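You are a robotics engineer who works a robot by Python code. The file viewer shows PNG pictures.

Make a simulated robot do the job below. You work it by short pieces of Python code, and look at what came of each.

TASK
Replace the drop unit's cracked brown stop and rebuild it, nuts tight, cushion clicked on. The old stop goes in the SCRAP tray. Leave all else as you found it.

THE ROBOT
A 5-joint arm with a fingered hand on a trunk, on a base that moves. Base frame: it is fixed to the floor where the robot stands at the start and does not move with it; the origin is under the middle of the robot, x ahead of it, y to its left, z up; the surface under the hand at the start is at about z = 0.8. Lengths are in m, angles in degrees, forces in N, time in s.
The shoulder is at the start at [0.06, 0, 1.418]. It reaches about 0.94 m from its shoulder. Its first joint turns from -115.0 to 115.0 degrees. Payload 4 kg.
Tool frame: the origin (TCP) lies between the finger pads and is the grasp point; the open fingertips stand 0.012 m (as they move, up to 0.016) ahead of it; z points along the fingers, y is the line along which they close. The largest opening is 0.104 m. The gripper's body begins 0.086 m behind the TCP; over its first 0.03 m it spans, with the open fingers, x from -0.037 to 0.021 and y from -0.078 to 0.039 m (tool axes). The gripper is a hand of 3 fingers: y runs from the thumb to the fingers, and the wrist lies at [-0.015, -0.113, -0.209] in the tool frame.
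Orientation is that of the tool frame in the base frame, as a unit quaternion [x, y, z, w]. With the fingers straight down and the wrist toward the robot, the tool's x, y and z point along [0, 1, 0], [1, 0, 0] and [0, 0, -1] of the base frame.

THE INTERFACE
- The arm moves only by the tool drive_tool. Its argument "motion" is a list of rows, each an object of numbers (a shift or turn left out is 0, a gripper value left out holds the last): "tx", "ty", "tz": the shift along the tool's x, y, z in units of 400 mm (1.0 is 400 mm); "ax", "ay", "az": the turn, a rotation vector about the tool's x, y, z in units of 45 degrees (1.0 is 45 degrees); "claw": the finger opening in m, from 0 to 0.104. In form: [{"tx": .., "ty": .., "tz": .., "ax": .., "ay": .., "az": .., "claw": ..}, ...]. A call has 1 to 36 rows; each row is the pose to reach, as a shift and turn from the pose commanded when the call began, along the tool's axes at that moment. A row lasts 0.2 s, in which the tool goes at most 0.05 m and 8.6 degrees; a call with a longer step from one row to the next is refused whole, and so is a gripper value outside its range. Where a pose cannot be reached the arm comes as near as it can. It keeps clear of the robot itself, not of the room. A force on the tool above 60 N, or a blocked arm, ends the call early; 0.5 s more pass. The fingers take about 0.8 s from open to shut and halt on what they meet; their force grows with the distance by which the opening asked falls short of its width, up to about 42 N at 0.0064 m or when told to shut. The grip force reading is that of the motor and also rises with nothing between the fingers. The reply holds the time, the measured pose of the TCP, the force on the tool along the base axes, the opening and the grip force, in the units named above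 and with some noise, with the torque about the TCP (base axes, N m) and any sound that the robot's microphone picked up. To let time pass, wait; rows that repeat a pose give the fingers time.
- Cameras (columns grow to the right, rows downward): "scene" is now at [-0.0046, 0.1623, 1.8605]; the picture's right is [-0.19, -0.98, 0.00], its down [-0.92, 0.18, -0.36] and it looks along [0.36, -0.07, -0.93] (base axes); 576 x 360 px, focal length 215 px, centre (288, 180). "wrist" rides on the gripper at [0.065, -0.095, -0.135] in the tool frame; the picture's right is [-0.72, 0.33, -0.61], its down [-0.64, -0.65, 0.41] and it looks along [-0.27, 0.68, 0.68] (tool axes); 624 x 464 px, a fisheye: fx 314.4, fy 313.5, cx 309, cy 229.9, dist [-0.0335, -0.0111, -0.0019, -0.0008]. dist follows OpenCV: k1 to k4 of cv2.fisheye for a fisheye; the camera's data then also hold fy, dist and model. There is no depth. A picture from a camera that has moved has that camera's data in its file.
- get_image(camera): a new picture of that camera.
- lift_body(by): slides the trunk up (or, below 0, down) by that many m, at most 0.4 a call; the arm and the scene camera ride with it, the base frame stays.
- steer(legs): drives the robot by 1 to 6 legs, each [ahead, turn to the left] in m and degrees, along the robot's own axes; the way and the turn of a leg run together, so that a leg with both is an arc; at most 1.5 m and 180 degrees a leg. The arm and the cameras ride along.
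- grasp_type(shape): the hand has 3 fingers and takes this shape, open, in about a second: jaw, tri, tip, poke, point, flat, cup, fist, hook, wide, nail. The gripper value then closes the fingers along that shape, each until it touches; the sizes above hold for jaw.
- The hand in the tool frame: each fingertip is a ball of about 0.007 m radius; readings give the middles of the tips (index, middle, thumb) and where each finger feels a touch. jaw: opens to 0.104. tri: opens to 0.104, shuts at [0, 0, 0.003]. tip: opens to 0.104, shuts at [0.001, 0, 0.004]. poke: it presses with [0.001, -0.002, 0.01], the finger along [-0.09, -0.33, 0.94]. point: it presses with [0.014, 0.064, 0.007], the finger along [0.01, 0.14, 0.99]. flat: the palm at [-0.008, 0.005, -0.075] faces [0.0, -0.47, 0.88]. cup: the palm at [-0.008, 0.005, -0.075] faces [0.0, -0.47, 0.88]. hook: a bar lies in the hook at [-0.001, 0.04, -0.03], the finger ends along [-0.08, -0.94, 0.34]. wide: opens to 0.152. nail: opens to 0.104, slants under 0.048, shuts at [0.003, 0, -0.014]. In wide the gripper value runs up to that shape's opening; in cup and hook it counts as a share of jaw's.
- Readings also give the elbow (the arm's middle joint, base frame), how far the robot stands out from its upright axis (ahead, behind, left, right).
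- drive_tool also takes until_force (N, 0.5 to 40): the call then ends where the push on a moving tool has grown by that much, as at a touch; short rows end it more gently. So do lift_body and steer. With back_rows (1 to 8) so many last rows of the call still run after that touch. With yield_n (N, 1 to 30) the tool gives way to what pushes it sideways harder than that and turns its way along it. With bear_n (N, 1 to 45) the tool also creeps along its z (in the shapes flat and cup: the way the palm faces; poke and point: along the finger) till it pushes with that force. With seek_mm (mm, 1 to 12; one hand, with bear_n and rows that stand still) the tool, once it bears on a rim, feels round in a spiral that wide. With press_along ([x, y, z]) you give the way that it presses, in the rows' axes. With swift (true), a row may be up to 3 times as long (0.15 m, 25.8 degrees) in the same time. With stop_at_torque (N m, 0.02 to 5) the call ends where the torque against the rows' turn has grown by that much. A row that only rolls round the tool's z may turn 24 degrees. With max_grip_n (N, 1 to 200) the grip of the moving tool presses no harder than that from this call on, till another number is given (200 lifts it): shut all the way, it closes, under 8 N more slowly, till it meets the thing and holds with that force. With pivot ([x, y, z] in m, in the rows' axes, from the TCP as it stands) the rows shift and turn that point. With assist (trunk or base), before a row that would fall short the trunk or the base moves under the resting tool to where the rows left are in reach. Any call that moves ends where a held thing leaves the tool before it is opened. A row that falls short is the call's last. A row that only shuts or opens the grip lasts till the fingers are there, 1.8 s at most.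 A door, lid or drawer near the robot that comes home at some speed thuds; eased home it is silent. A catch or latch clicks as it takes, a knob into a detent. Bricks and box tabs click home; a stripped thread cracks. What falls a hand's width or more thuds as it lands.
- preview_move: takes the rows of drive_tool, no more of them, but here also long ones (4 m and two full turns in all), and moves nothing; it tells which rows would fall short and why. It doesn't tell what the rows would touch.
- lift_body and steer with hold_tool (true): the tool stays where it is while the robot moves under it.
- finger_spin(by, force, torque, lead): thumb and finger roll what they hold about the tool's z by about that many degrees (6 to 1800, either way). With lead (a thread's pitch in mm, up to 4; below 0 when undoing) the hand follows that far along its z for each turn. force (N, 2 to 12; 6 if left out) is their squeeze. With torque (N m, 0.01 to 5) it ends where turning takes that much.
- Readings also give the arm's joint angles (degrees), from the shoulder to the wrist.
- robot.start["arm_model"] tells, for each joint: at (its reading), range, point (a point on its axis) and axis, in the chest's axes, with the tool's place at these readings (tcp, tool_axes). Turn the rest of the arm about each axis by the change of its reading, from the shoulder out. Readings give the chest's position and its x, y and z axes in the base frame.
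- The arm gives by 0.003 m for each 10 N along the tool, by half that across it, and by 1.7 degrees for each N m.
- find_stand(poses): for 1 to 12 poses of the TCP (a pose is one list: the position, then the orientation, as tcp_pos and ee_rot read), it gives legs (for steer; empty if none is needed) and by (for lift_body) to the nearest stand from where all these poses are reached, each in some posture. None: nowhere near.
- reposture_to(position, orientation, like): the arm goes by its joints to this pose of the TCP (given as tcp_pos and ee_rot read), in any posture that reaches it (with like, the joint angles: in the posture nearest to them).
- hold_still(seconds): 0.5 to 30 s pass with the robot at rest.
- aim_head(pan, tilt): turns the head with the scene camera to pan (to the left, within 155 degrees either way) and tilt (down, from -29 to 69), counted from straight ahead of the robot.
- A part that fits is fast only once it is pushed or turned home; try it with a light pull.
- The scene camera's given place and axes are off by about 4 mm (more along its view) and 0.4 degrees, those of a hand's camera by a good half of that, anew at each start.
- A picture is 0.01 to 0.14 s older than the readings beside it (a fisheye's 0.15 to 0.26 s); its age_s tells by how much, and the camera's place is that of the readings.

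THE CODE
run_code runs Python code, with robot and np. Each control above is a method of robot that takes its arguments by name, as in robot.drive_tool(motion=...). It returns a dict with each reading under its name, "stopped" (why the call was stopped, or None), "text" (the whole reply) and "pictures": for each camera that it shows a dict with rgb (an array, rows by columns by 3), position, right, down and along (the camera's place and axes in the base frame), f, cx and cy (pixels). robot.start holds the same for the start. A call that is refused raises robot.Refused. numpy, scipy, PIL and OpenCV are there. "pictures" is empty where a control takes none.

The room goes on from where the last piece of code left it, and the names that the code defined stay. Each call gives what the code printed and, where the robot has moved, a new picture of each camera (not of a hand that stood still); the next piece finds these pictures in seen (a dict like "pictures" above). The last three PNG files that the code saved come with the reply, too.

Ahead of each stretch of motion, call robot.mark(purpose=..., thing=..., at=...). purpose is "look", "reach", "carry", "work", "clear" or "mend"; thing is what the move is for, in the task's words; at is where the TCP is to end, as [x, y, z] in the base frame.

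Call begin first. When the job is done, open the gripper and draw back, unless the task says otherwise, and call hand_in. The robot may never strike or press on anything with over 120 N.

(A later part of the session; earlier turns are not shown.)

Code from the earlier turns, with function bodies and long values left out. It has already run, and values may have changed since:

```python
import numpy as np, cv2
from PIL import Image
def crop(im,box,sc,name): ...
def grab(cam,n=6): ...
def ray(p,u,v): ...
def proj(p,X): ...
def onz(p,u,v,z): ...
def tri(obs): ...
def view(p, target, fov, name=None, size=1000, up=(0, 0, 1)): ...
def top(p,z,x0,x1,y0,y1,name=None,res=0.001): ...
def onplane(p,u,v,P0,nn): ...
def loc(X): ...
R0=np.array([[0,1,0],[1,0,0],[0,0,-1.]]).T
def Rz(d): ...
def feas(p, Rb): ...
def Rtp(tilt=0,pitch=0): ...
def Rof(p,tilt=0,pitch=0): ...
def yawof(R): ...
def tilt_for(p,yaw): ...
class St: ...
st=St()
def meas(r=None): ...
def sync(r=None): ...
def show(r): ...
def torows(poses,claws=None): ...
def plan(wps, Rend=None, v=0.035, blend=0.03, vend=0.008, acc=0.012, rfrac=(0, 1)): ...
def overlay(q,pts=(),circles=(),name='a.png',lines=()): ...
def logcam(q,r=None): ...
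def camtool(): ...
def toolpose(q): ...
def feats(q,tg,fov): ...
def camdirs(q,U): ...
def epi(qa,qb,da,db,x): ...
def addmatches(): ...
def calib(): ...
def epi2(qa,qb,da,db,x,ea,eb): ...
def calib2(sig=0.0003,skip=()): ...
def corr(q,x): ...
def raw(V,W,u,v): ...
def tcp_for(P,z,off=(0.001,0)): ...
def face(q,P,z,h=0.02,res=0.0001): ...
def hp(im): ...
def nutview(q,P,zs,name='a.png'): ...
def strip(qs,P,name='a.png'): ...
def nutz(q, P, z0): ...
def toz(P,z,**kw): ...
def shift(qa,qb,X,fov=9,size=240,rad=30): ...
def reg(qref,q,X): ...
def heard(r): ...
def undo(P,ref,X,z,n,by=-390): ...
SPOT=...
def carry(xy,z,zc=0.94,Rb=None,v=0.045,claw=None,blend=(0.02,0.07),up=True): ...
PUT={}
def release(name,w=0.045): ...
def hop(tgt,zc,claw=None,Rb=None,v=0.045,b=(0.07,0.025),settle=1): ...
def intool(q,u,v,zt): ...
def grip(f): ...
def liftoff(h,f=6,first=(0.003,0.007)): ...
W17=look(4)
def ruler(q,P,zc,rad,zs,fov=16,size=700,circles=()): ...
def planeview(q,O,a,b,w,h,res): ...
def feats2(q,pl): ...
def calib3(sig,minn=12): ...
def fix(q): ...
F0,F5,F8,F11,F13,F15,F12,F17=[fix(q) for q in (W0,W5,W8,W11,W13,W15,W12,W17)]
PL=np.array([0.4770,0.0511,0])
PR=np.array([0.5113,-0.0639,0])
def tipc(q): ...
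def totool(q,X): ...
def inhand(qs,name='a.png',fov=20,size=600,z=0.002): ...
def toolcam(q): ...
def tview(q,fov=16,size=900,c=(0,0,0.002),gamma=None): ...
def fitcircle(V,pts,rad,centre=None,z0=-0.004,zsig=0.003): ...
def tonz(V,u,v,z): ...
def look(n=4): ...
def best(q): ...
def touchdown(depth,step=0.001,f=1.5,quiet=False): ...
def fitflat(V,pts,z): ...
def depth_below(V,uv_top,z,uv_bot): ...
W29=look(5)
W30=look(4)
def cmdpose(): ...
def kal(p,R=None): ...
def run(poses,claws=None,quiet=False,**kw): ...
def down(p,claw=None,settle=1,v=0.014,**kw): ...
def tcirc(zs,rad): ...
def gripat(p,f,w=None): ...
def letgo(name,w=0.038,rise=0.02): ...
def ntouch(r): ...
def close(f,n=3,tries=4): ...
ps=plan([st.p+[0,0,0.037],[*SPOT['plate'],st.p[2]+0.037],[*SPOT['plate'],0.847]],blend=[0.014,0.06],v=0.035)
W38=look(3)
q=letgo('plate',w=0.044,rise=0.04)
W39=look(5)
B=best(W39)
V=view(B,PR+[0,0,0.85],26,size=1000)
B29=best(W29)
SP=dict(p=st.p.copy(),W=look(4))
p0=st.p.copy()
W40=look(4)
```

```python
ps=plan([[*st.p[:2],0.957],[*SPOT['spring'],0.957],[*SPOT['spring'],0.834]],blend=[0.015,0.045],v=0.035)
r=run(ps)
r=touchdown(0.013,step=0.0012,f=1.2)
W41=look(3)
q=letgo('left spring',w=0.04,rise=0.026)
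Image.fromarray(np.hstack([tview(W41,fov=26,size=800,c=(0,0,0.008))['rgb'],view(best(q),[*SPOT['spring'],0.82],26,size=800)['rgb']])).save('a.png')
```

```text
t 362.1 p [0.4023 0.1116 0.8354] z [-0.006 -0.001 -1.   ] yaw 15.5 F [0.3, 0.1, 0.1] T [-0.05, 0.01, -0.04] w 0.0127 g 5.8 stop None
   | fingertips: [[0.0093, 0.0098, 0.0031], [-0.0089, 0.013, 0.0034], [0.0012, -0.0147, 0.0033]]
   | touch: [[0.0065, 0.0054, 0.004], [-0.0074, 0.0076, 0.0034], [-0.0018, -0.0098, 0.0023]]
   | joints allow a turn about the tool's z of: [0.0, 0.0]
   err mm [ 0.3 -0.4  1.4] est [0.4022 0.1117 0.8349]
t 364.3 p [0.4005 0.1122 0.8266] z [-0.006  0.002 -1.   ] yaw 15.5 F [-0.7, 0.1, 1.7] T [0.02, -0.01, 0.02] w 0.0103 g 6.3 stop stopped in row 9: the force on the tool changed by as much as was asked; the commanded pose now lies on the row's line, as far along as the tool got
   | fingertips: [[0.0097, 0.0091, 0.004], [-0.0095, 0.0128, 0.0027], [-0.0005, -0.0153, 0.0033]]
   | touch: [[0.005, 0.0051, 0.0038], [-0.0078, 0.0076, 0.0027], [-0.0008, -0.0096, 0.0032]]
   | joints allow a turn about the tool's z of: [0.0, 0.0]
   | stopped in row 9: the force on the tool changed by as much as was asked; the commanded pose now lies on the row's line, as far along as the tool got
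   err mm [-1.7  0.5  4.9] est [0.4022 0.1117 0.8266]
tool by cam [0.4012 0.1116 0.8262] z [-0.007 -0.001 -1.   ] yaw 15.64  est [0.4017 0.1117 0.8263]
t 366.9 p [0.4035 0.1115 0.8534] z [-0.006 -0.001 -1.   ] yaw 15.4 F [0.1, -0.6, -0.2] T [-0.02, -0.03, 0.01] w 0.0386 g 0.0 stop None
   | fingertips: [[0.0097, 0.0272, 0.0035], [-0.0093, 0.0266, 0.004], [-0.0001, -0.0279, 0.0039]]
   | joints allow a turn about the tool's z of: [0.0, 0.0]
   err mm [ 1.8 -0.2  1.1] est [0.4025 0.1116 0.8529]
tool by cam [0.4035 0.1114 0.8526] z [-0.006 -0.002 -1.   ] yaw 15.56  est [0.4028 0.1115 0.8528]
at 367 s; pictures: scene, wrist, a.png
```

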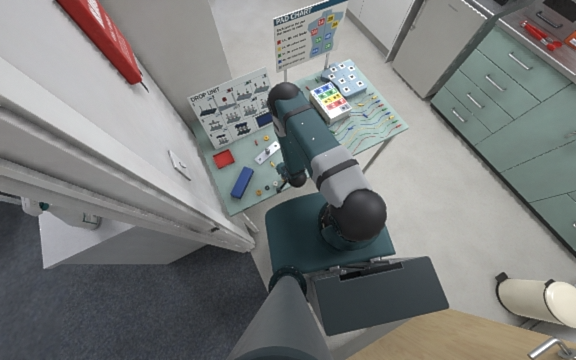

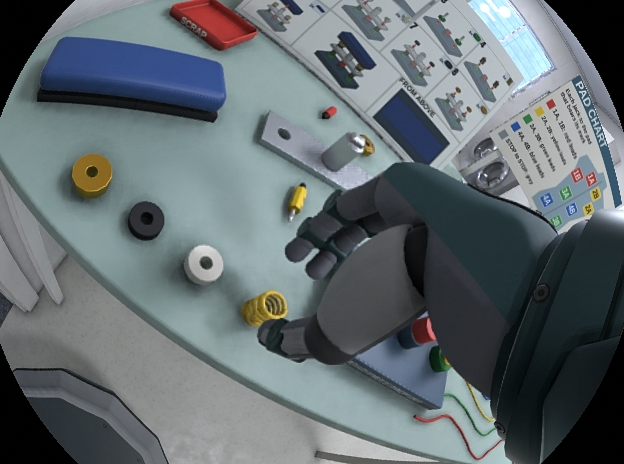

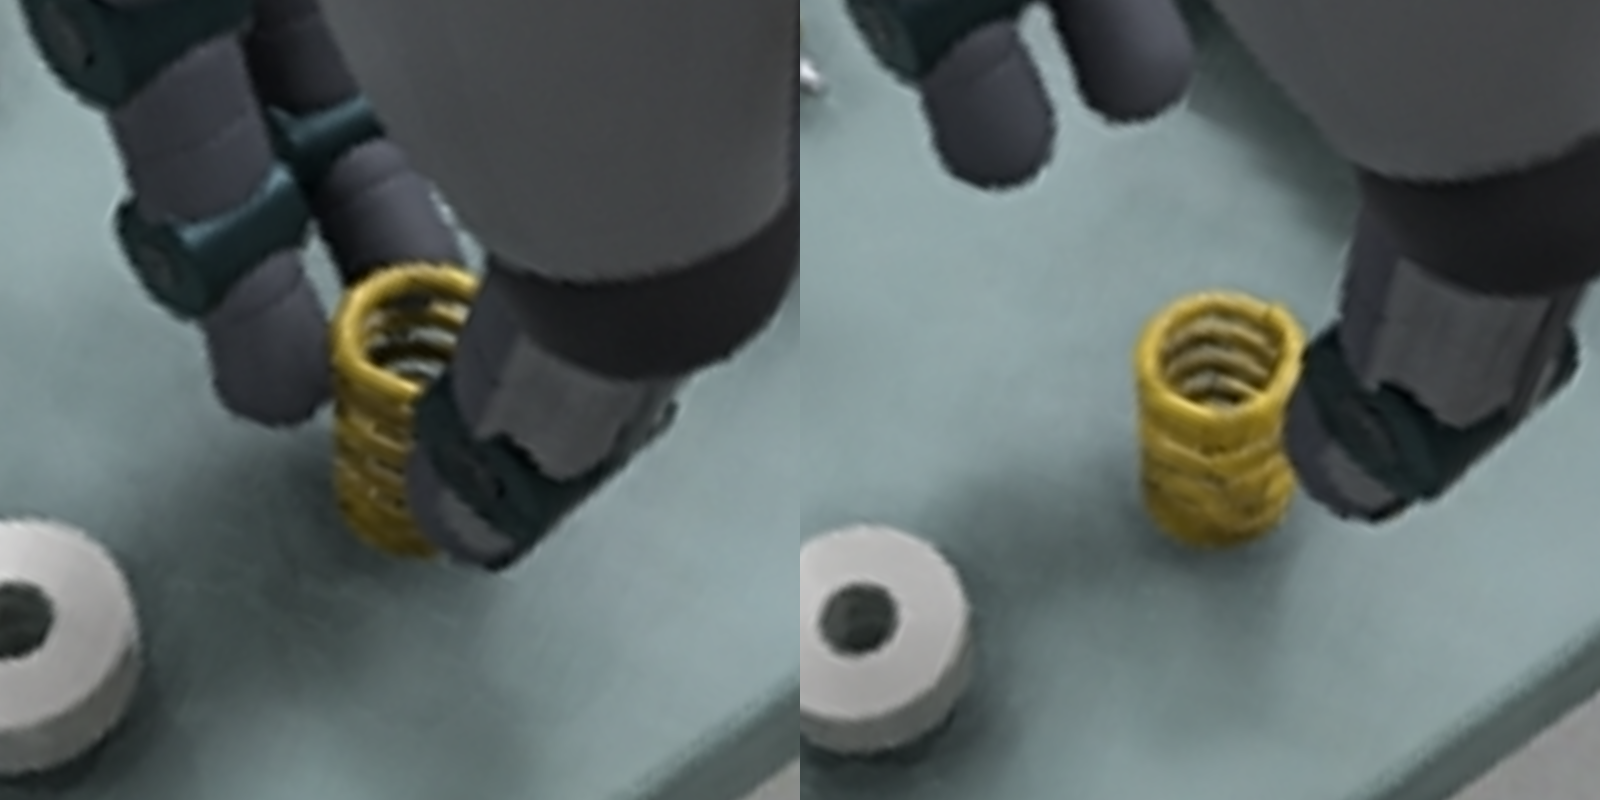

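```python
V=view(best(q),[*SPOT['spring'],0.82],26,size=800); PUT['left spring']['X']=onz(V,420,358,0.830); print(PUT['left spring']['X'])
robot.mark(purpose='reach',thing='cracked brown stop',at=[*PL[:2],0.834])
r=hop(tcp_for(PL,0.858,(0,0.0003)),0.945,claw=0.046,Rb=R0,b=(0.045,0.02),settle=1,v=0.035)
W42=look(3)
pt=tcp_for(PL,0.8345,(0,0.0003)); R=Rof(pt)
ps=[(np.array([pt[0],pt[1],z]),R) for z in (0.853,0.848,0.844,0.841,0.838,0.836,0.8345,0.8345)]
r=run(ps,until_force=2.5)
W43=look(4)
T=tview(W43,fov=24,size=900,c=(0,0,0.004)); overlay(T,circles=tcirc([st.p[2]-0.834],0.015),name='a.png');
```

```text
[0.40047638 0.11011453 0.83      ]
t 369.2 p [0.4749 0.0507 0.8565] z [-0.003 -0.    -1.   ] yaw 5.3 F [0.2, 0.2, 0.0] T [0.0, 0.04, -0.03] w 0.0443 g 0.1 stop None
   | fingertips: [[0.0086, 0.0299, 0.0035], [-0.0095, 0.0292, 0.0043], [0.0, -0.0304, 0.0027]]
   | joints allow a turn about the tool's z of: [0.0, 0.0]
   err mm [-1.8 -0.4 -1.5] est [0.4756 0.0508 0.857 ]
tool by cam [0.4758 0.0514 0.8566] z [-0.003 -0.002 -1.   ] yaw 5.22  est [0.4756 0.0511 0.8569]
t 371.0 p [0.4783 0.0514 0.8355] z [-0.003 -0.003 -1.   ] yaw 5.1 F [-0.3, 0.6, 0.4] T [0.02, -0.08, -0.01] w 0.0443 g 0.0 stop None
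   | fingertips: [[0.0086, 0.0299, 0.0035], [-0.0095, 0.0292, 0.0043], [0.0, -0.0304, 0.0027]]
   | joints allow a turn about the tool's z of: [0.0, 0.0]
   err mm [1.6 0.3 1. ] est [0.4774 0.0512 0.8349]
tool by cam [0.4779 0.0498 0.8363] z [-0.003 -0.004 -1.   ] yaw 5.05  est [0.4775 0.0508 0.8353]
at 371 s; pictures: scene, wrist, a.png
```

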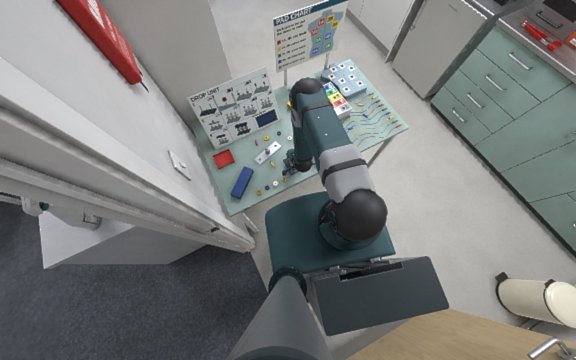

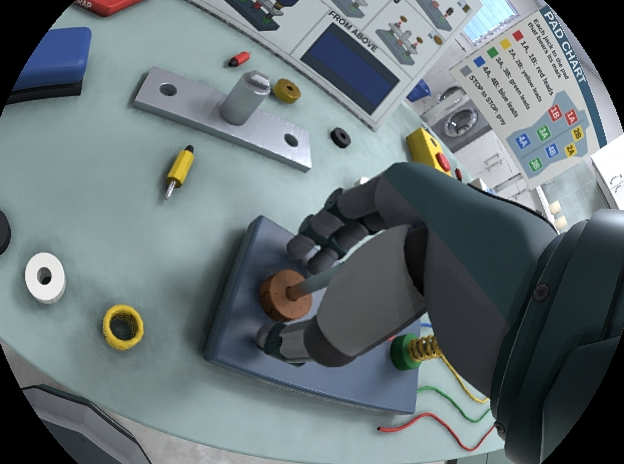

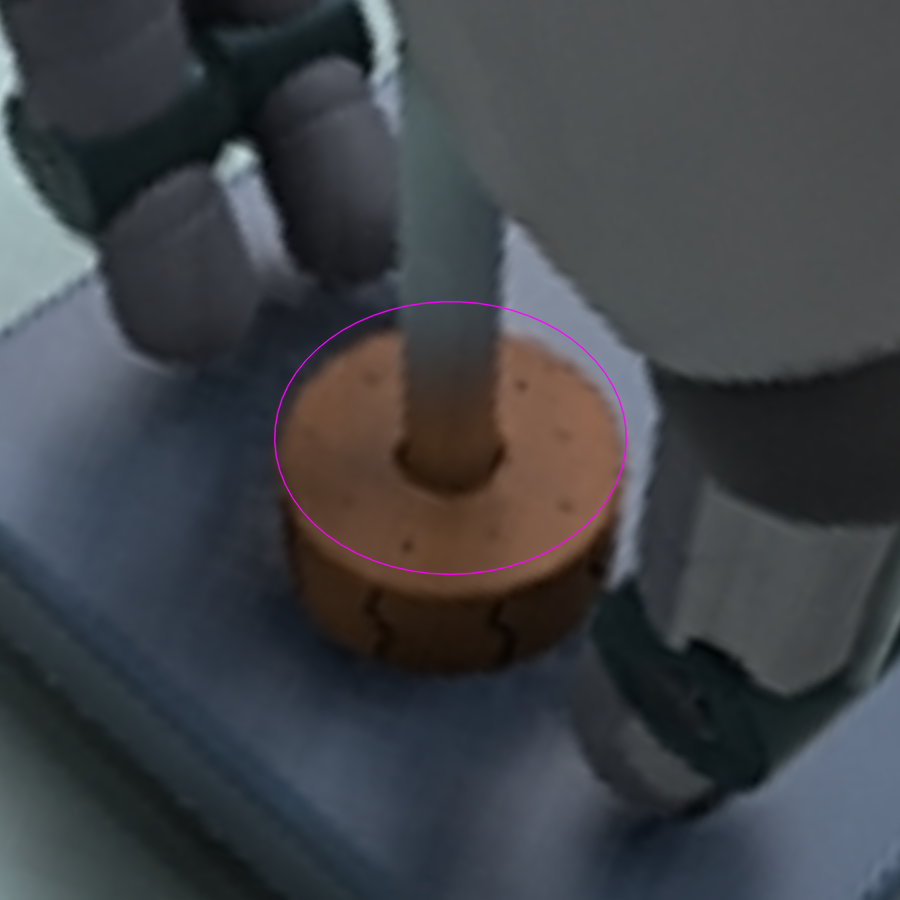

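```python
p0=st.p.copy(); d=st.R@np.array([0.0003,-0.0005,0])
r=run([(p0+d-[0,0,z],st.R) for z in (0.0015,0.003)],until_force=2.0)
robot.mark(purpose='carry',thing='cracked brown stop',at=[0.595,0.408,0.82])
r=close(8)
STP=dict(p=st.p.copy(),W=look(4))
p0=st.p.copy()
r=run([(p0+[0,0,d],st.R) for d in (0.002,0.005,0.01,0.015,0.02)],until_force=8)
W44=look(4)
Image.fromarray(np.hstack([tview(q,fov=24,size=800,c=(0,0,0.006))['rgb'] for q in (STP['W'],W44)])).save('a.png')
V=view(best(PUT['plate']['W']),[0.595,0.408,0.81],26,'b.png',size=800)
```

```text
t 371.8 p [0.4764 0.0507 0.8332] z [-0.004 -0.002 -1.   ] yaw 5.2 F [0.5, -0.1, -0.2] T [0.01, -0.01, 0.0] w 0.0443 g 0.0 stop None
   | fingertips: [[0.0086, 0.0299, 0.0035], [-0.0095, 0.0292, 0.0043], [0.0, -0.0304, 0.0027]]
   | touch: [[0.0134, 0.031, 0.0122], -, -]
   | joints allow a turn about the tool's z of: [0.0, 0.0]
   err mm [-0.6 -0.4  0.9] est [0.4768 0.0509 0.8326]
t 373.5 p [0.4762 0.0508 0.833 ] z [-0.003 -0.003 -1.   ] yaw 5.2 F [-0.1, -1.5, 0.4] T [0.0, -0.04, -0.03] w 0.0233 g 7.8 stop None
   | mean force: [0.23, 0.11, 0.52]
   | fingertips: [[0.0088, 0.015, 0.0035], [-0.0088, 0.0182, 0.0026], [0.0, -0.0203, 0.002]]
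   | touch: [[0.0062, 0.0116, 0.0046], [-0.0087, 0.013, 0.0026], [-0.0014, -0.0138, 0.0026]]
   | joints allow a turn about the tool's z of: [0.0, 0.0]
tool by cam [0.4761 0.0521 0.8332] z [-0.004 -0.003 -1.   ] yaw 5.12  est [0.4766 0.0512 0.8328]
t 374.9 p [0.4756 0.0507 0.8518] z [-0.004 -0.002 -1.   ] yaw 5.2 F [2.2, 0.4, -0.1] T [0.0, -0.01, 0.02] w 0.0217 g 8.3 stop None
   | fingertips: [[0.0088, 0.015, 0.0035], [-0.0096, 0.0182, 0.004], [-0.0002, -0.02, 0.0035]]
   | touch: [[0.006, 0.0123, 0.004], [-0.0081, 0.0127, 0.0041], [-0.0011, -0.0144, 0.0031]]
   | joints allow a turn about the tool's z of: [0.0, 0.0]
   err mm [-1.  -0.5 -1. ] est [0.4762 0.051  0.8524]
tool by cam [0.4754 0.051  0.8527] z [-0.003 -0.003 -1.   ] yaw 5.12  est [0.476  0.051  0.8525]
at 375 s; pictures: scene, wrist, a.png, b.png
```

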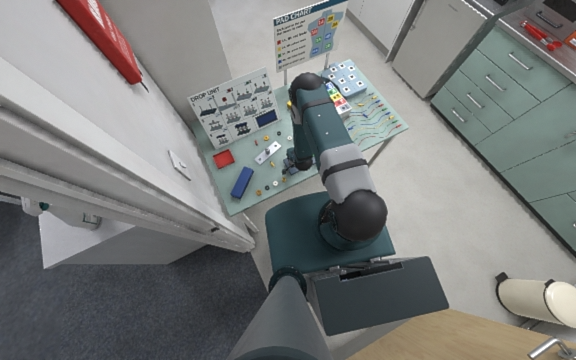

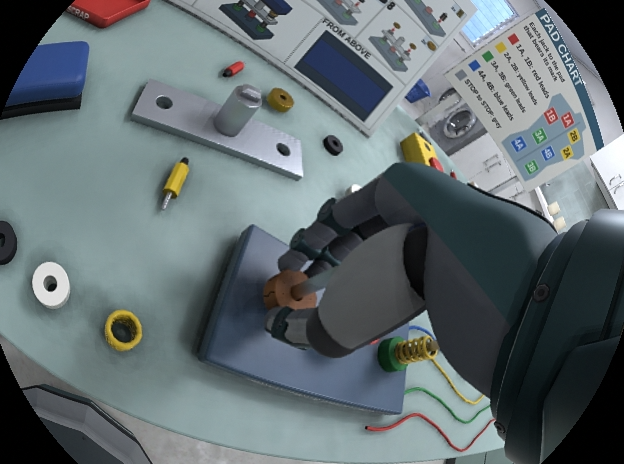

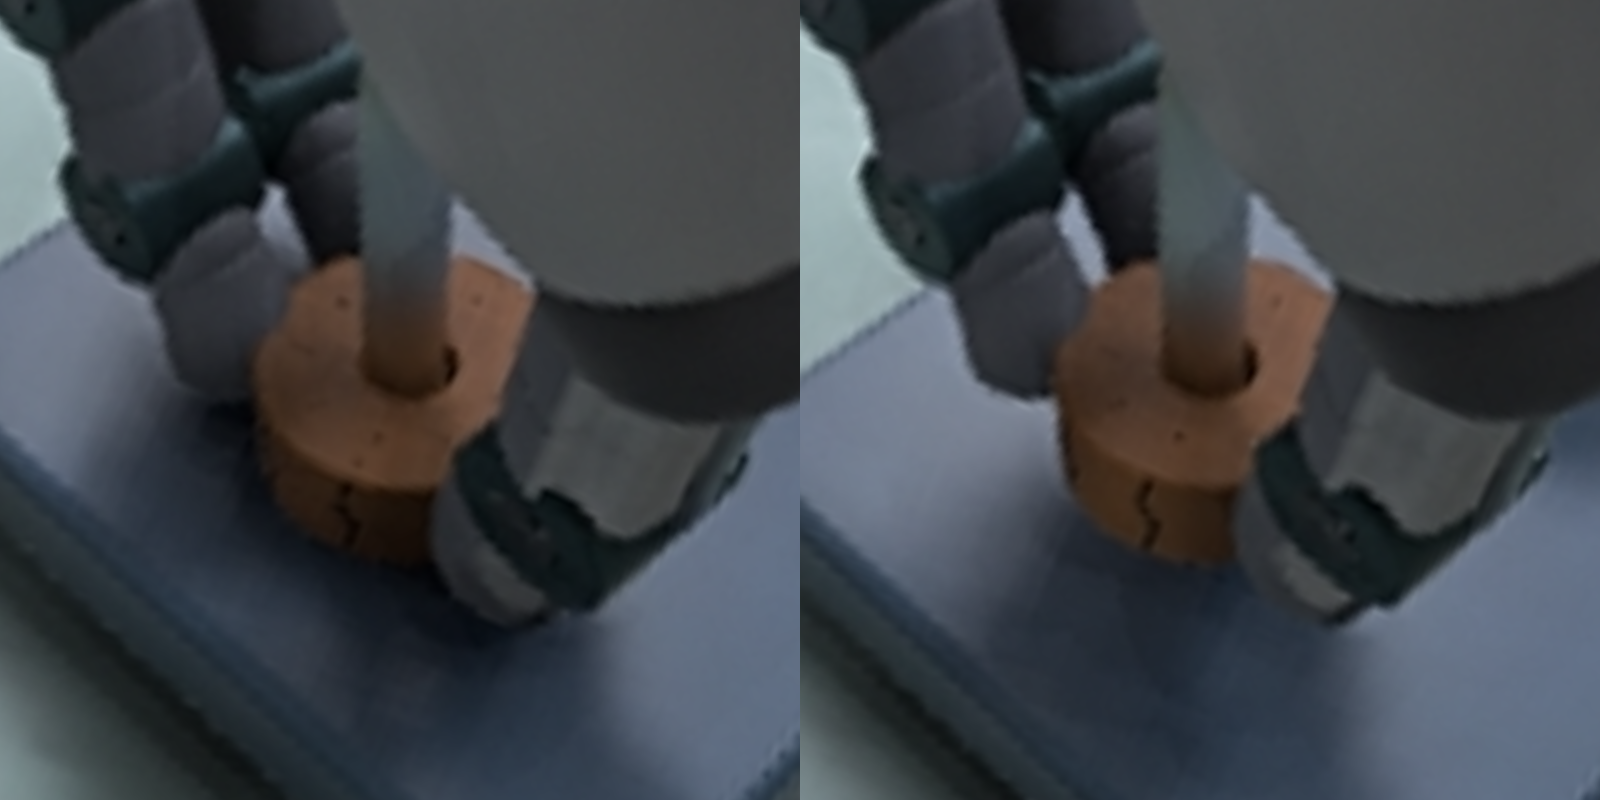

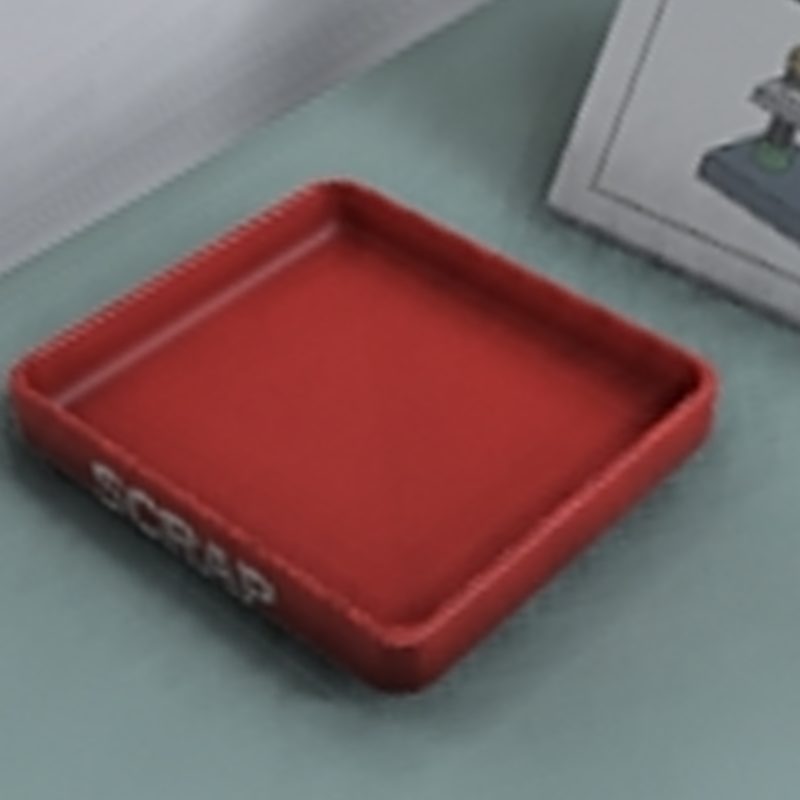

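```python
cs_=[onz(V,*uv,0.815) for uv in [(8,378),(337,176),(722,382),(400,645)]]; print(np.round(cs_,4)); TR=np.mean(cs_,0); print(TR, onz(V,403,692,0.80))
p0=st.p.copy()
r=run([(p0+[0.0007,0,d],st.R) for d in (0.005,0.013,0.023,0.034,0.045,0.056,0.066,0.074,0.080)])
assert not r['stopped'] and ntouch(r)>=2
r=hop([TR[0],TR[1],0.826],st.p[2],b=(0,0.07),settle=1,v=0.045)
W45=look(3)
view(best(W45),[TR[0],TR[1],0.81],50,'a.png',size=900);
```

```text
[[0.5349 0.4451 0.815 ]
 [0.618  0.4707 0.815 ]
 [0.6439 0.3771 0.815 ]
 [0.5622 0.3545 0.815 ]]
[0.58975887 0.41183943 0.815     ] [0.56428092 0.35693705 0.8       ]
t 377.0 p [0.4763 0.0515 0.9323] z [-0.003 -0.003 -1.   ] yaw 5.2 F [-0.5, 0.3, 0.4] T [0.01, 0.01, -0.02] w 0.0215 g 8.0 stop None
   | fingertips: [[0.0088, 0.015, 0.0035], [-0.0096, 0.0182, 0.004], [-0.0002, -0.02, 0.0035]]
   | touch: [[0.0056, 0.0105, 0.004], [-0.0082, 0.013, 0.004], [-0.0008, -0.0141, 0.0032]]
   | joints allow a turn about the tool's z of: [0.0, 0.0]
   err mm [-0.4  0.5 -0.2] est [0.4765 0.0513 0.9324]
t 380.2 p [0.5892 0.412  0.8282] z [ 0.     0.004 -1.   ] yaw 36.4 F [0.3, 0.1, -0.5] T [0.03, -0.02, 0.01] w 0.0215 g 8.1 stop None
   | fingertips: [[0.0092, 0.0146, 0.0041], [-0.0096, 0.0182, 0.004], [-0.0002, -0.02, 0.0035]]
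   | touch: [[0.0058, 0.0113, 0.0039], [-0.0087, 0.0129, 0.0034], [-0.0013, -0.0141, 0.0035]]
   | joints allow a turn about the tool's z of: [0.0, 0.0]
   err mm [-0.6  0.2  2.2] est [0.5892 0.412  0.828 ]
tool by cam [0.5895 0.4137 0.8282] z [-0.     0.004 -1.   ] yaw 36.37  est [0.5894 0.4128 0.8281]
at 380 s; pictures: scene, wrist, a.png
```

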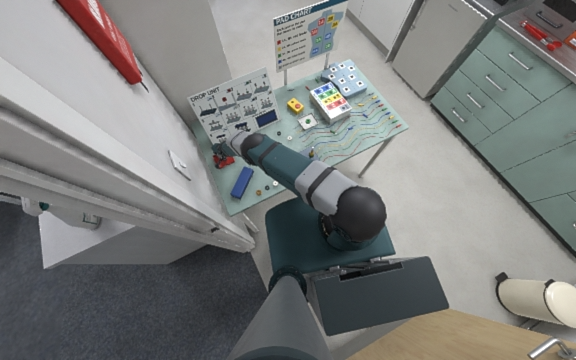

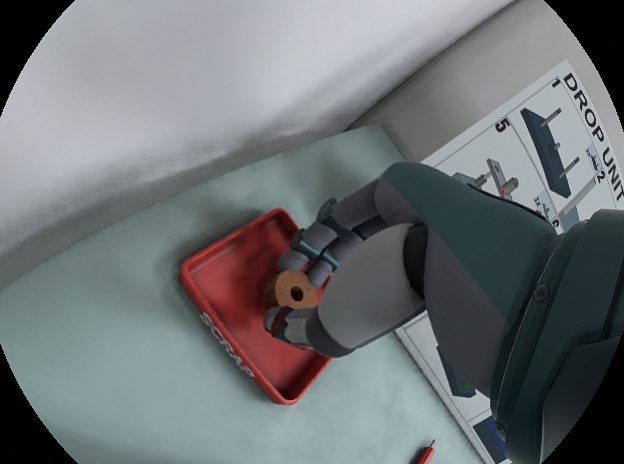

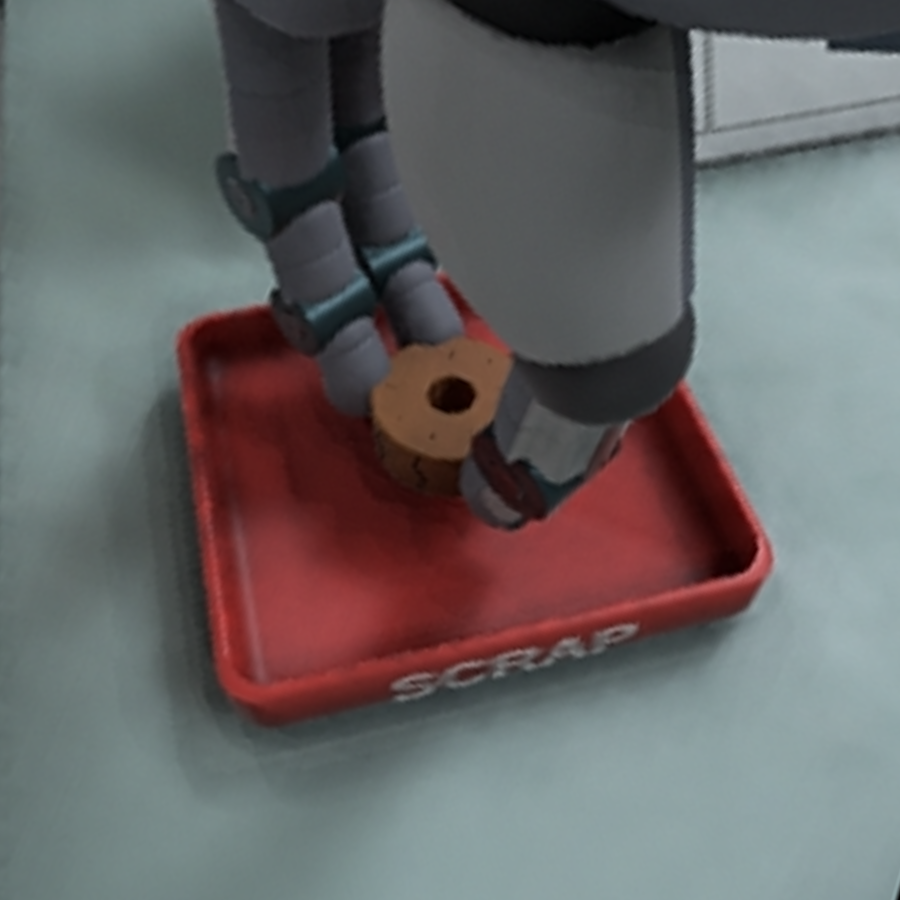

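```python
r=touchdown(0.017,step=0.0015,f=1.3)
q=letgo('cracked brown stop',w=0.037,rise=0.03)
view(best(q),[TR[0],TR[1],0.81],40,'a.png',size=700)
G0=np.array([0.733,-0.096,0.817])
VG=[view(best(x),G0,f,size=600) for x,f in ((W30,20),(PUT['right ring']['W'],24),(W17,20))]
Image.fromarray(np.hstack([v['rgb'] for v in VG])).save('b.png')
```

```text
t 382.6 p [0.5892 0.4122 0.8155] z [ 0.     0.004 -1.   ] yaw 36.4 F [0.1, 0.0, 1.3] T [0.0, -0.01, -0.01] w 0.0215 g 8.0 stop stopped in row 9: the force on the tool changed by as much as was asked; the commanded pose now lies on the row's line, as far along as the tool got
   | fingertips: [[0.0092, 0.0146, 0.0041], [-0.0091, 0.0166, 0.0044], [-0.0002, -0.02, 0.0035]]
   | touch: [[0.0066, 0.011, 0.0037], [-0.0078, 0.0131, 0.0043], [-0.0007, -0.0136, 0.0026]]
   | joints allow a turn about the tool's z of: [0.0, 0.0]
   | stopped in row 9: the force on the tool changed by as much as was asked; the commanded pose now lies on the row's line, as far along as the tool got
   err mm [-0.2 -0.6  5.4] est [0.5894 0.4128 0.8155]
t 384.9 p [0.5894 0.4126 0.8456] z [ 0.001  0.006 -1.   ] yaw 36.4 F [0.2, -0.1, -0.2] T [0.0, 0.02, -0.01] w 0.0377 g 0.0 stop None
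   | fingertips: [[0.0088, 0.0264, 0.0032], [-0.0094, 0.0263, 0.0037], [-0.0005, -0.0269, 0.0033]]
   | joints allow a turn about the tool's z of: [0.0, 0.0]
   err mm [ 0.  -0.2  0.1] est [0.5894 0.4127 0.8456]
tool by cam [0.5891 0.4138 0.8451] z [-0.     0.003 -1.   ] yaw 36.35  est [0.5893 0.4131 0.8454]
at 385 s; pictures: scene, wrist, a.png, b.png
```

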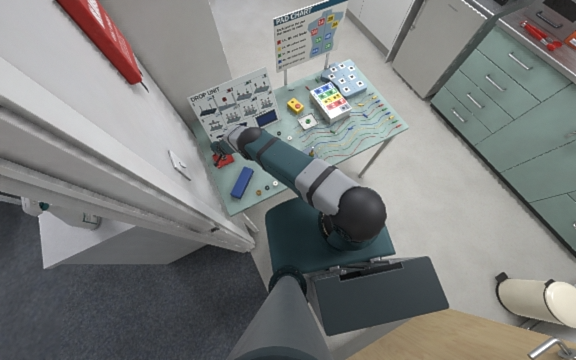

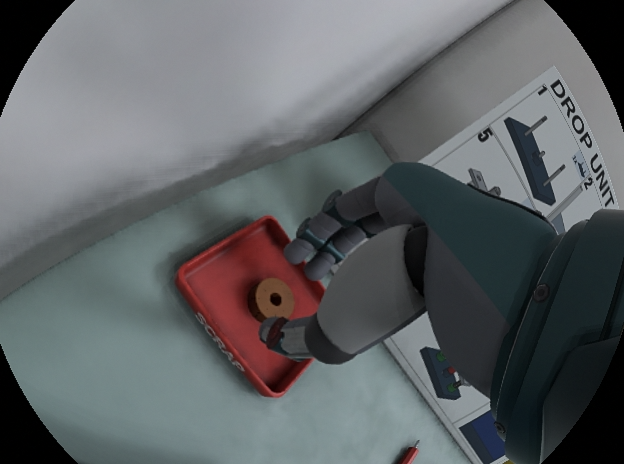

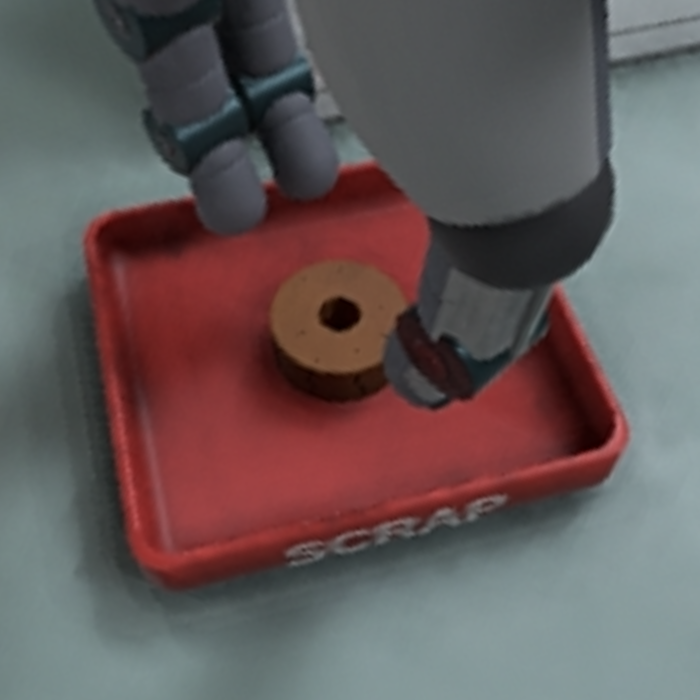

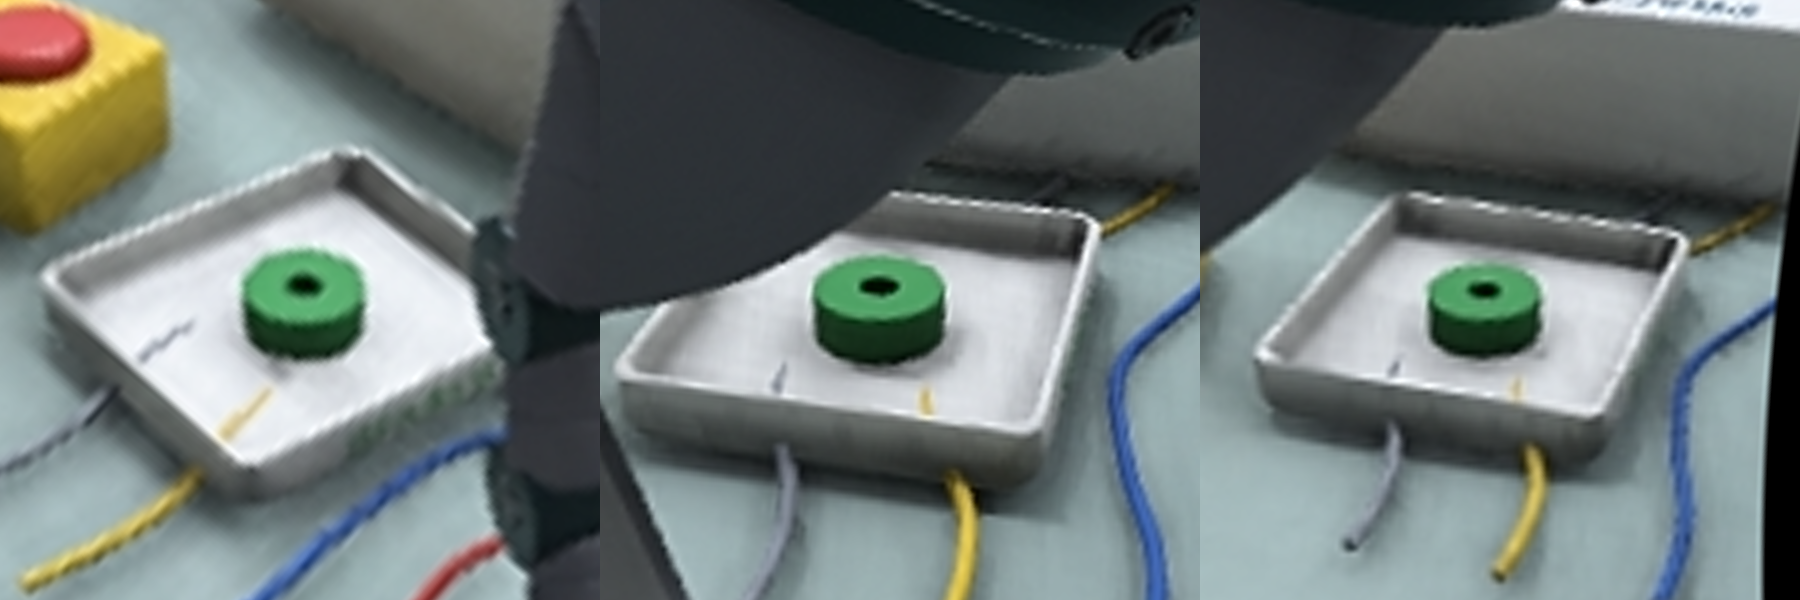

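```python
G,e=tri([(VG[0],304,285),(VG[1],280,286),(VG[2],285,290)]); print(G,e)
robot.mark(purpose='reach',thing='new green stop',at=[*G[:2],0.817])
r=hop(tcp_for(G,0.843,(0,0)),0.905,claw=0.042,Rb=R0,b=(0.05,0.05),settle=2,v=0.045)
W46=look(4); B=best(W46)
V=view(B,G,34,size=900); overlay(V,circles=[(G,0.015)],name='a.png');
```

```text
[ 0.74028377 -0.09968516  0.81606881] [array([-0.1, -2.3]), array([0.9, 2.6]), array([ 0.1, -0.4])]
t 388.9 p [ 0.7393 -0.1023  0.8438] z [-0.001  0.002 -1.   ] yaw -9.8 F [-1.1, -0.2, 1.2] T [0.01, 0.02, -0.01] w 0.0408 g 0.1 stop None
   | mean force: [0.46, -0.29, -0.19]
   | fingertips: [[0.0083, 0.0263, 0.0045], [-0.0084, 0.0281, 0.0038], [0.0003, -0.0285, 0.0036]]
   | joints allow a turn about the tool's z of: [0.0, 0.0]
   err mm [-1.  -2.6  0.8] est [ 0.7393 -0.1022  0.8438]
tool by cam [ 0.7389 -0.1029  0.8427] z [-0.003 -0.001 -1.   ] yaw -9.8  est [ 0.7392 -0.1025  0.8432]
at 389 s; pictures: scene, wrist, a.png
```

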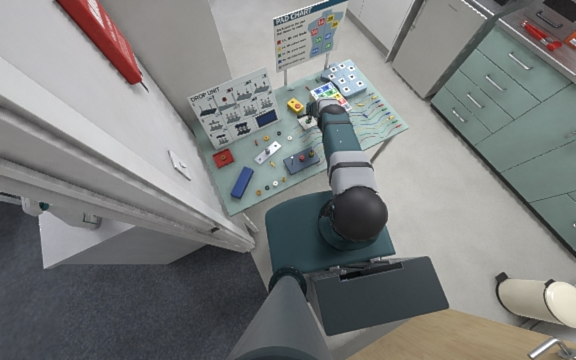

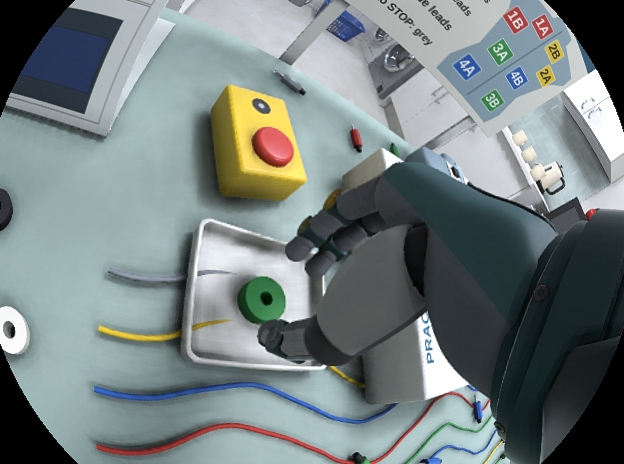

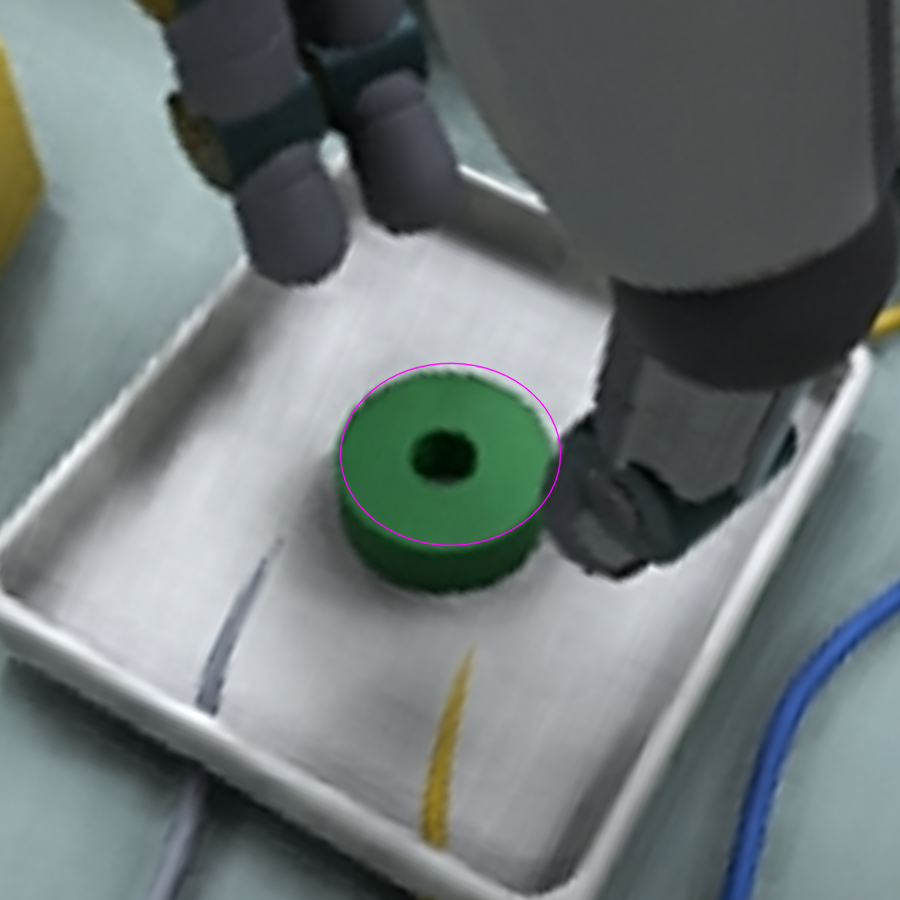

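```python
G=onz(B,*raw(V,B,444,456),0.8152); print(G)
r=down(tcp_for(G,0.8195,(0,-0.0003)),claw=0.040,settle=1,v=0.012)
W47=look(3)
pt=tcp_for(G,0.8165,(0,-0.0003))
r=run([(pt,Rof(pt))]*2,until_force=2)
robot.mark(purpose='carry',thing='new green stop',at=[*PL[:2],0.833])
r=close(8)
GS=dict(p=st.p.copy(),W=look(4))
p0=st.p.copy()
r=run([(p0+[0,0,d],st.R) for d in (0.002,0.006,0.013,0.02,0.024,0.024)])
W48=look(4)
Image.fromarray(np.hstack([tview(q,fov=24,size=600,c=(0,0,0.006))['rgb'] for q in (W47,GS['W'],W48)])).save('a.png')
```

```text
[ 0.74055974 -0.09881296  0.8152    ]
t 390.1 p [ 0.7425 -0.0975  0.819 ] z [-0.001  0.004 -1.   ] yaw -9.8 F [-0.5, 0.2, 0.0] T [-0.01, 0.03, 0.03] w 0.0408 g 0.1 stop None
   | fingertips: [[0.0083, 0.0263, 0.0045], [-0.0084, 0.0281, 0.0038], [0.0003, -0.0285, 0.0036]]
   | joints allow a turn about the tool's z of: [0.0, 0.0]
   err mm [ 1.6  1.4 -0.5] est [ 0.7416 -0.0982  0.8193]
tool by cam [ 0.7423 -0.097   0.8192] z [-0.002  0.002 -1.   ] yaw -9.68  est [ 0.7418 -0.0979  0.8192]
t 390.9 p [ 0.7418 -0.0993  0.8172] z [-0.003  0.003 -1.   ] yaw -9.8 F [0.2, -0.5, 1.1] T [0.03, -0.02, 0.0] w 0.0408 g 0.0 stop None
   | fingertips: [[0.0083, 0.0263, 0.0045], [-0.0084, 0.0281, 0.0038], [0.0003, -0.0285, 0.0036]]
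   | joints allow a turn about the tool's z of: [0.0, 0.0]
   err mm [ 0.9 -0.4  0.7] est [ 0.7412 -0.099   0.8168]
t 393.1 p [ 0.7417 -0.0992  0.8172] z [-0.003  0.003 -1.   ] yaw -9.8 F [0.2, 0.4, 0.3] T [0.03, 0.0, -0.01] w 0.0212 g 7.3 stop None
   | mean force: [0.06, -0.06, 0.48]
   | fingertips: [[0.0083, 0.0159, 0.0038], [-0.0088, 0.0168, 0.0033], [-0.0002, -0.0219, 0.0033]]
   | touch: [[0.0062, 0.0121, 0.0044], [-0.0056, 0.011, 0.0039], [-0.0003, -0.0158, 0.0024]]
   | joints allow a turn about the tool's z of: [0.0, 0.0]
tool by cam [ 0.7414 -0.0993  0.8176] z [-0.002  0.002 -1.   ] yaw -9.73  est [ 0.7413 -0.0991  0.817 ]
t 394.6 p [ 0.7424 -0.1     0.8386] z [-0.003  0.003 -1.   ] yaw -9.8 F [-0.3, 0.2, -0.3] T [-0.01, 0.02, -0.01] w 0.0212 g 7.6 stop None
   | fingertips: [[0.008, 0.0162, 0.0043], [-0.0088, 0.0168, 0.0033], [-0.0011, -0.021, 0.0034]]
   | touch: [[0.006, 0.0106, 0.0041], [-0.0057, 0.0123, 0.0036], [0.0, -0.0161, 0.0027]]
   | joints allow a turn about the tool's z of: [0.0, 0.0]
   err mm [ 1.1 -0.9 -2.4] est [ 0.7417 -0.0994  0.8401]
tool by cam [ 0.7423 -0.1005  0.8394] z [-0.001  0.001 -1.   ] yaw -9.81  est [ 0.7418 -0.0997  0.8399]
at 395 s; pictures: scene, wrist, a.png
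```

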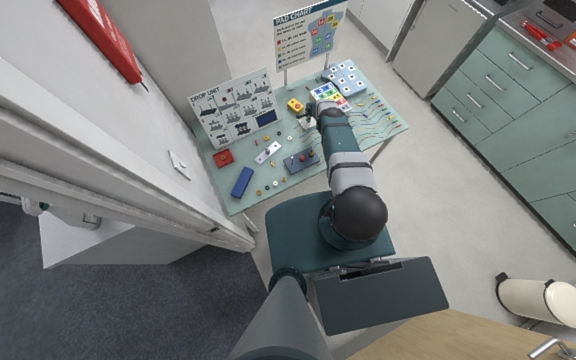

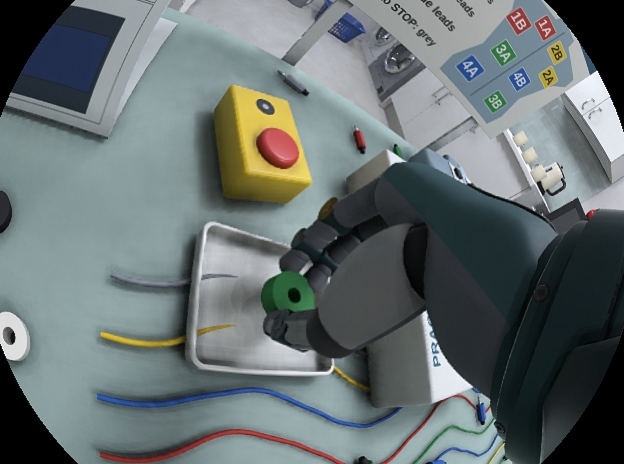

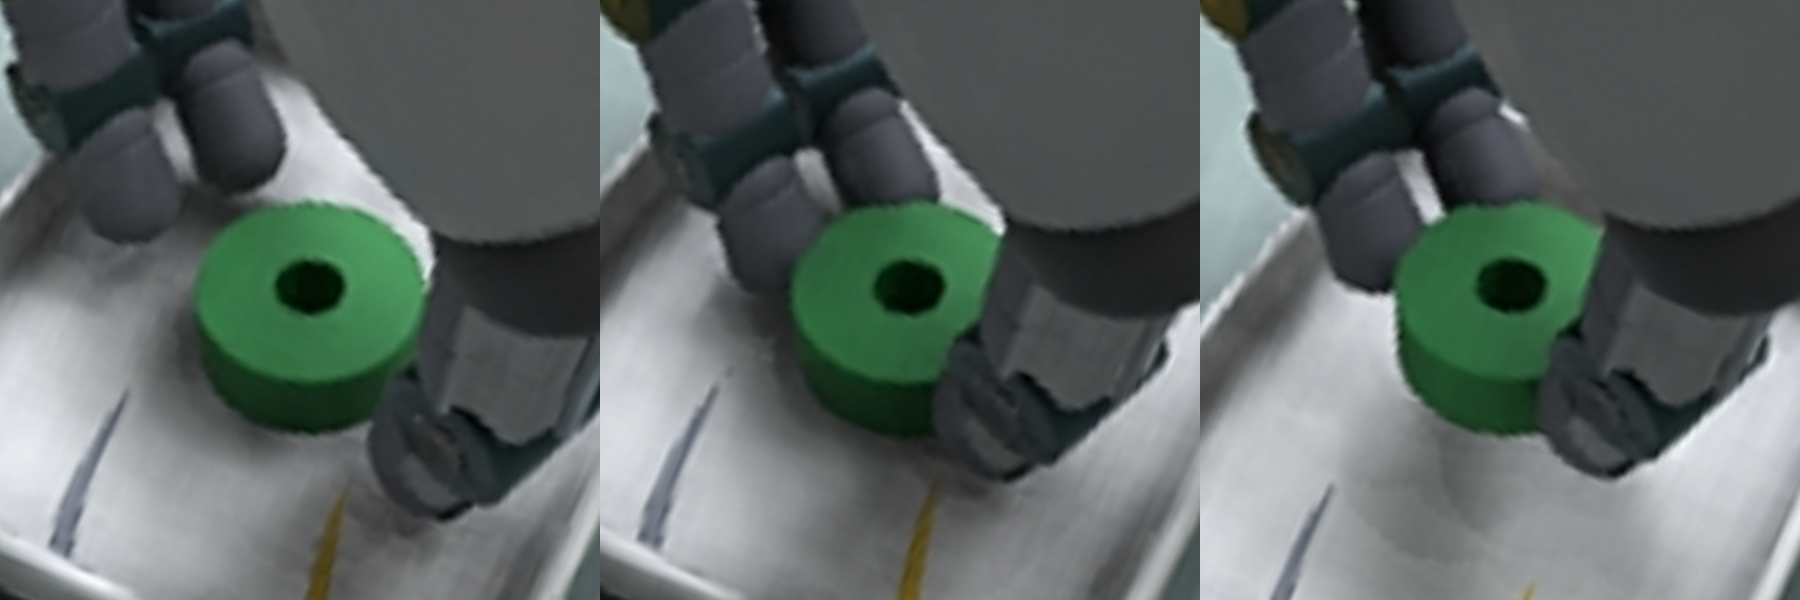

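```python
T=tview(W48,fov=24,size=600,c=(0,0,0.006)); 
for z in (0.001,0.002,0.003): print(tonz(T,311,285,z))
GOFF=tonz(T,311,285,0.0018)
r=hop(tcp_for(PL,0.934,GOFF[:2]),0.95,Rb=R0,b=(0.08,0.03),settle=2,v=0.04)
W49=look(5)
def postview(q,P,name='a.png',extra=(),fov=30,size=1100,zc=0.03,roots=(0.8205,),gamma=None):
    B=best(q); T=tview(q,fov=fov,size=size,c=(0,0,zc),gamma=gamma); nn=B['tR'].T@[0,0,1.]
    cs=[(totool(B,P+[0,0,0.9063]),0.003,nn)]+[(totool(B,P+[0,0,z]),0.004,nn) for z in roots]+list(extra)
    overlay(T,circles=cs,name=name); return T,B
T,B=postview(W49,PL,extra=[(GOFF,0.0045),(GOFF,0.015)],fov=34,size=1200)
```

```text
[-0.00030987 -0.00204045  0.001     ]
[-0.00077076 -0.00137752  0.002     ]
[-0.00123164 -0.00071459  0.003     ]
t 397.7 p [0.4791 0.0511 0.935 ] z [-0.001  0.001 -1.   ] yaw 4.9 F [-0.2, -0.7, -1.0] T [0.02, -0.02, -0.02] w 0.0209 g 7.5 stop None
   | mean force: [-0.18, -0.39, -0.39]
   | fingertips: [[0.008, 0.0162, 0.0043], [-0.0091, 0.0148, 0.0037], [-0.0011, -0.021, 0.0034]]
   | touch: [[0.0059, 0.0129, 0.0043], [-0.0056, 0.0118, 0.0035], [0.0006, -0.0155, 0.0028]]
   | joints allow a turn about the tool's z of: [0.0, 0.0]
   err mm [ 0.7 -0.8  1. ] est [0.479  0.0512 0.9349]
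tool by cam [0.4774 0.0513 0.9346] z [-0.001  0.001 -1.   ] yaw 4.93  est [0.4782 0.0513 0.9348]
at 398 s; pictures: scene, wrist, a.png
```

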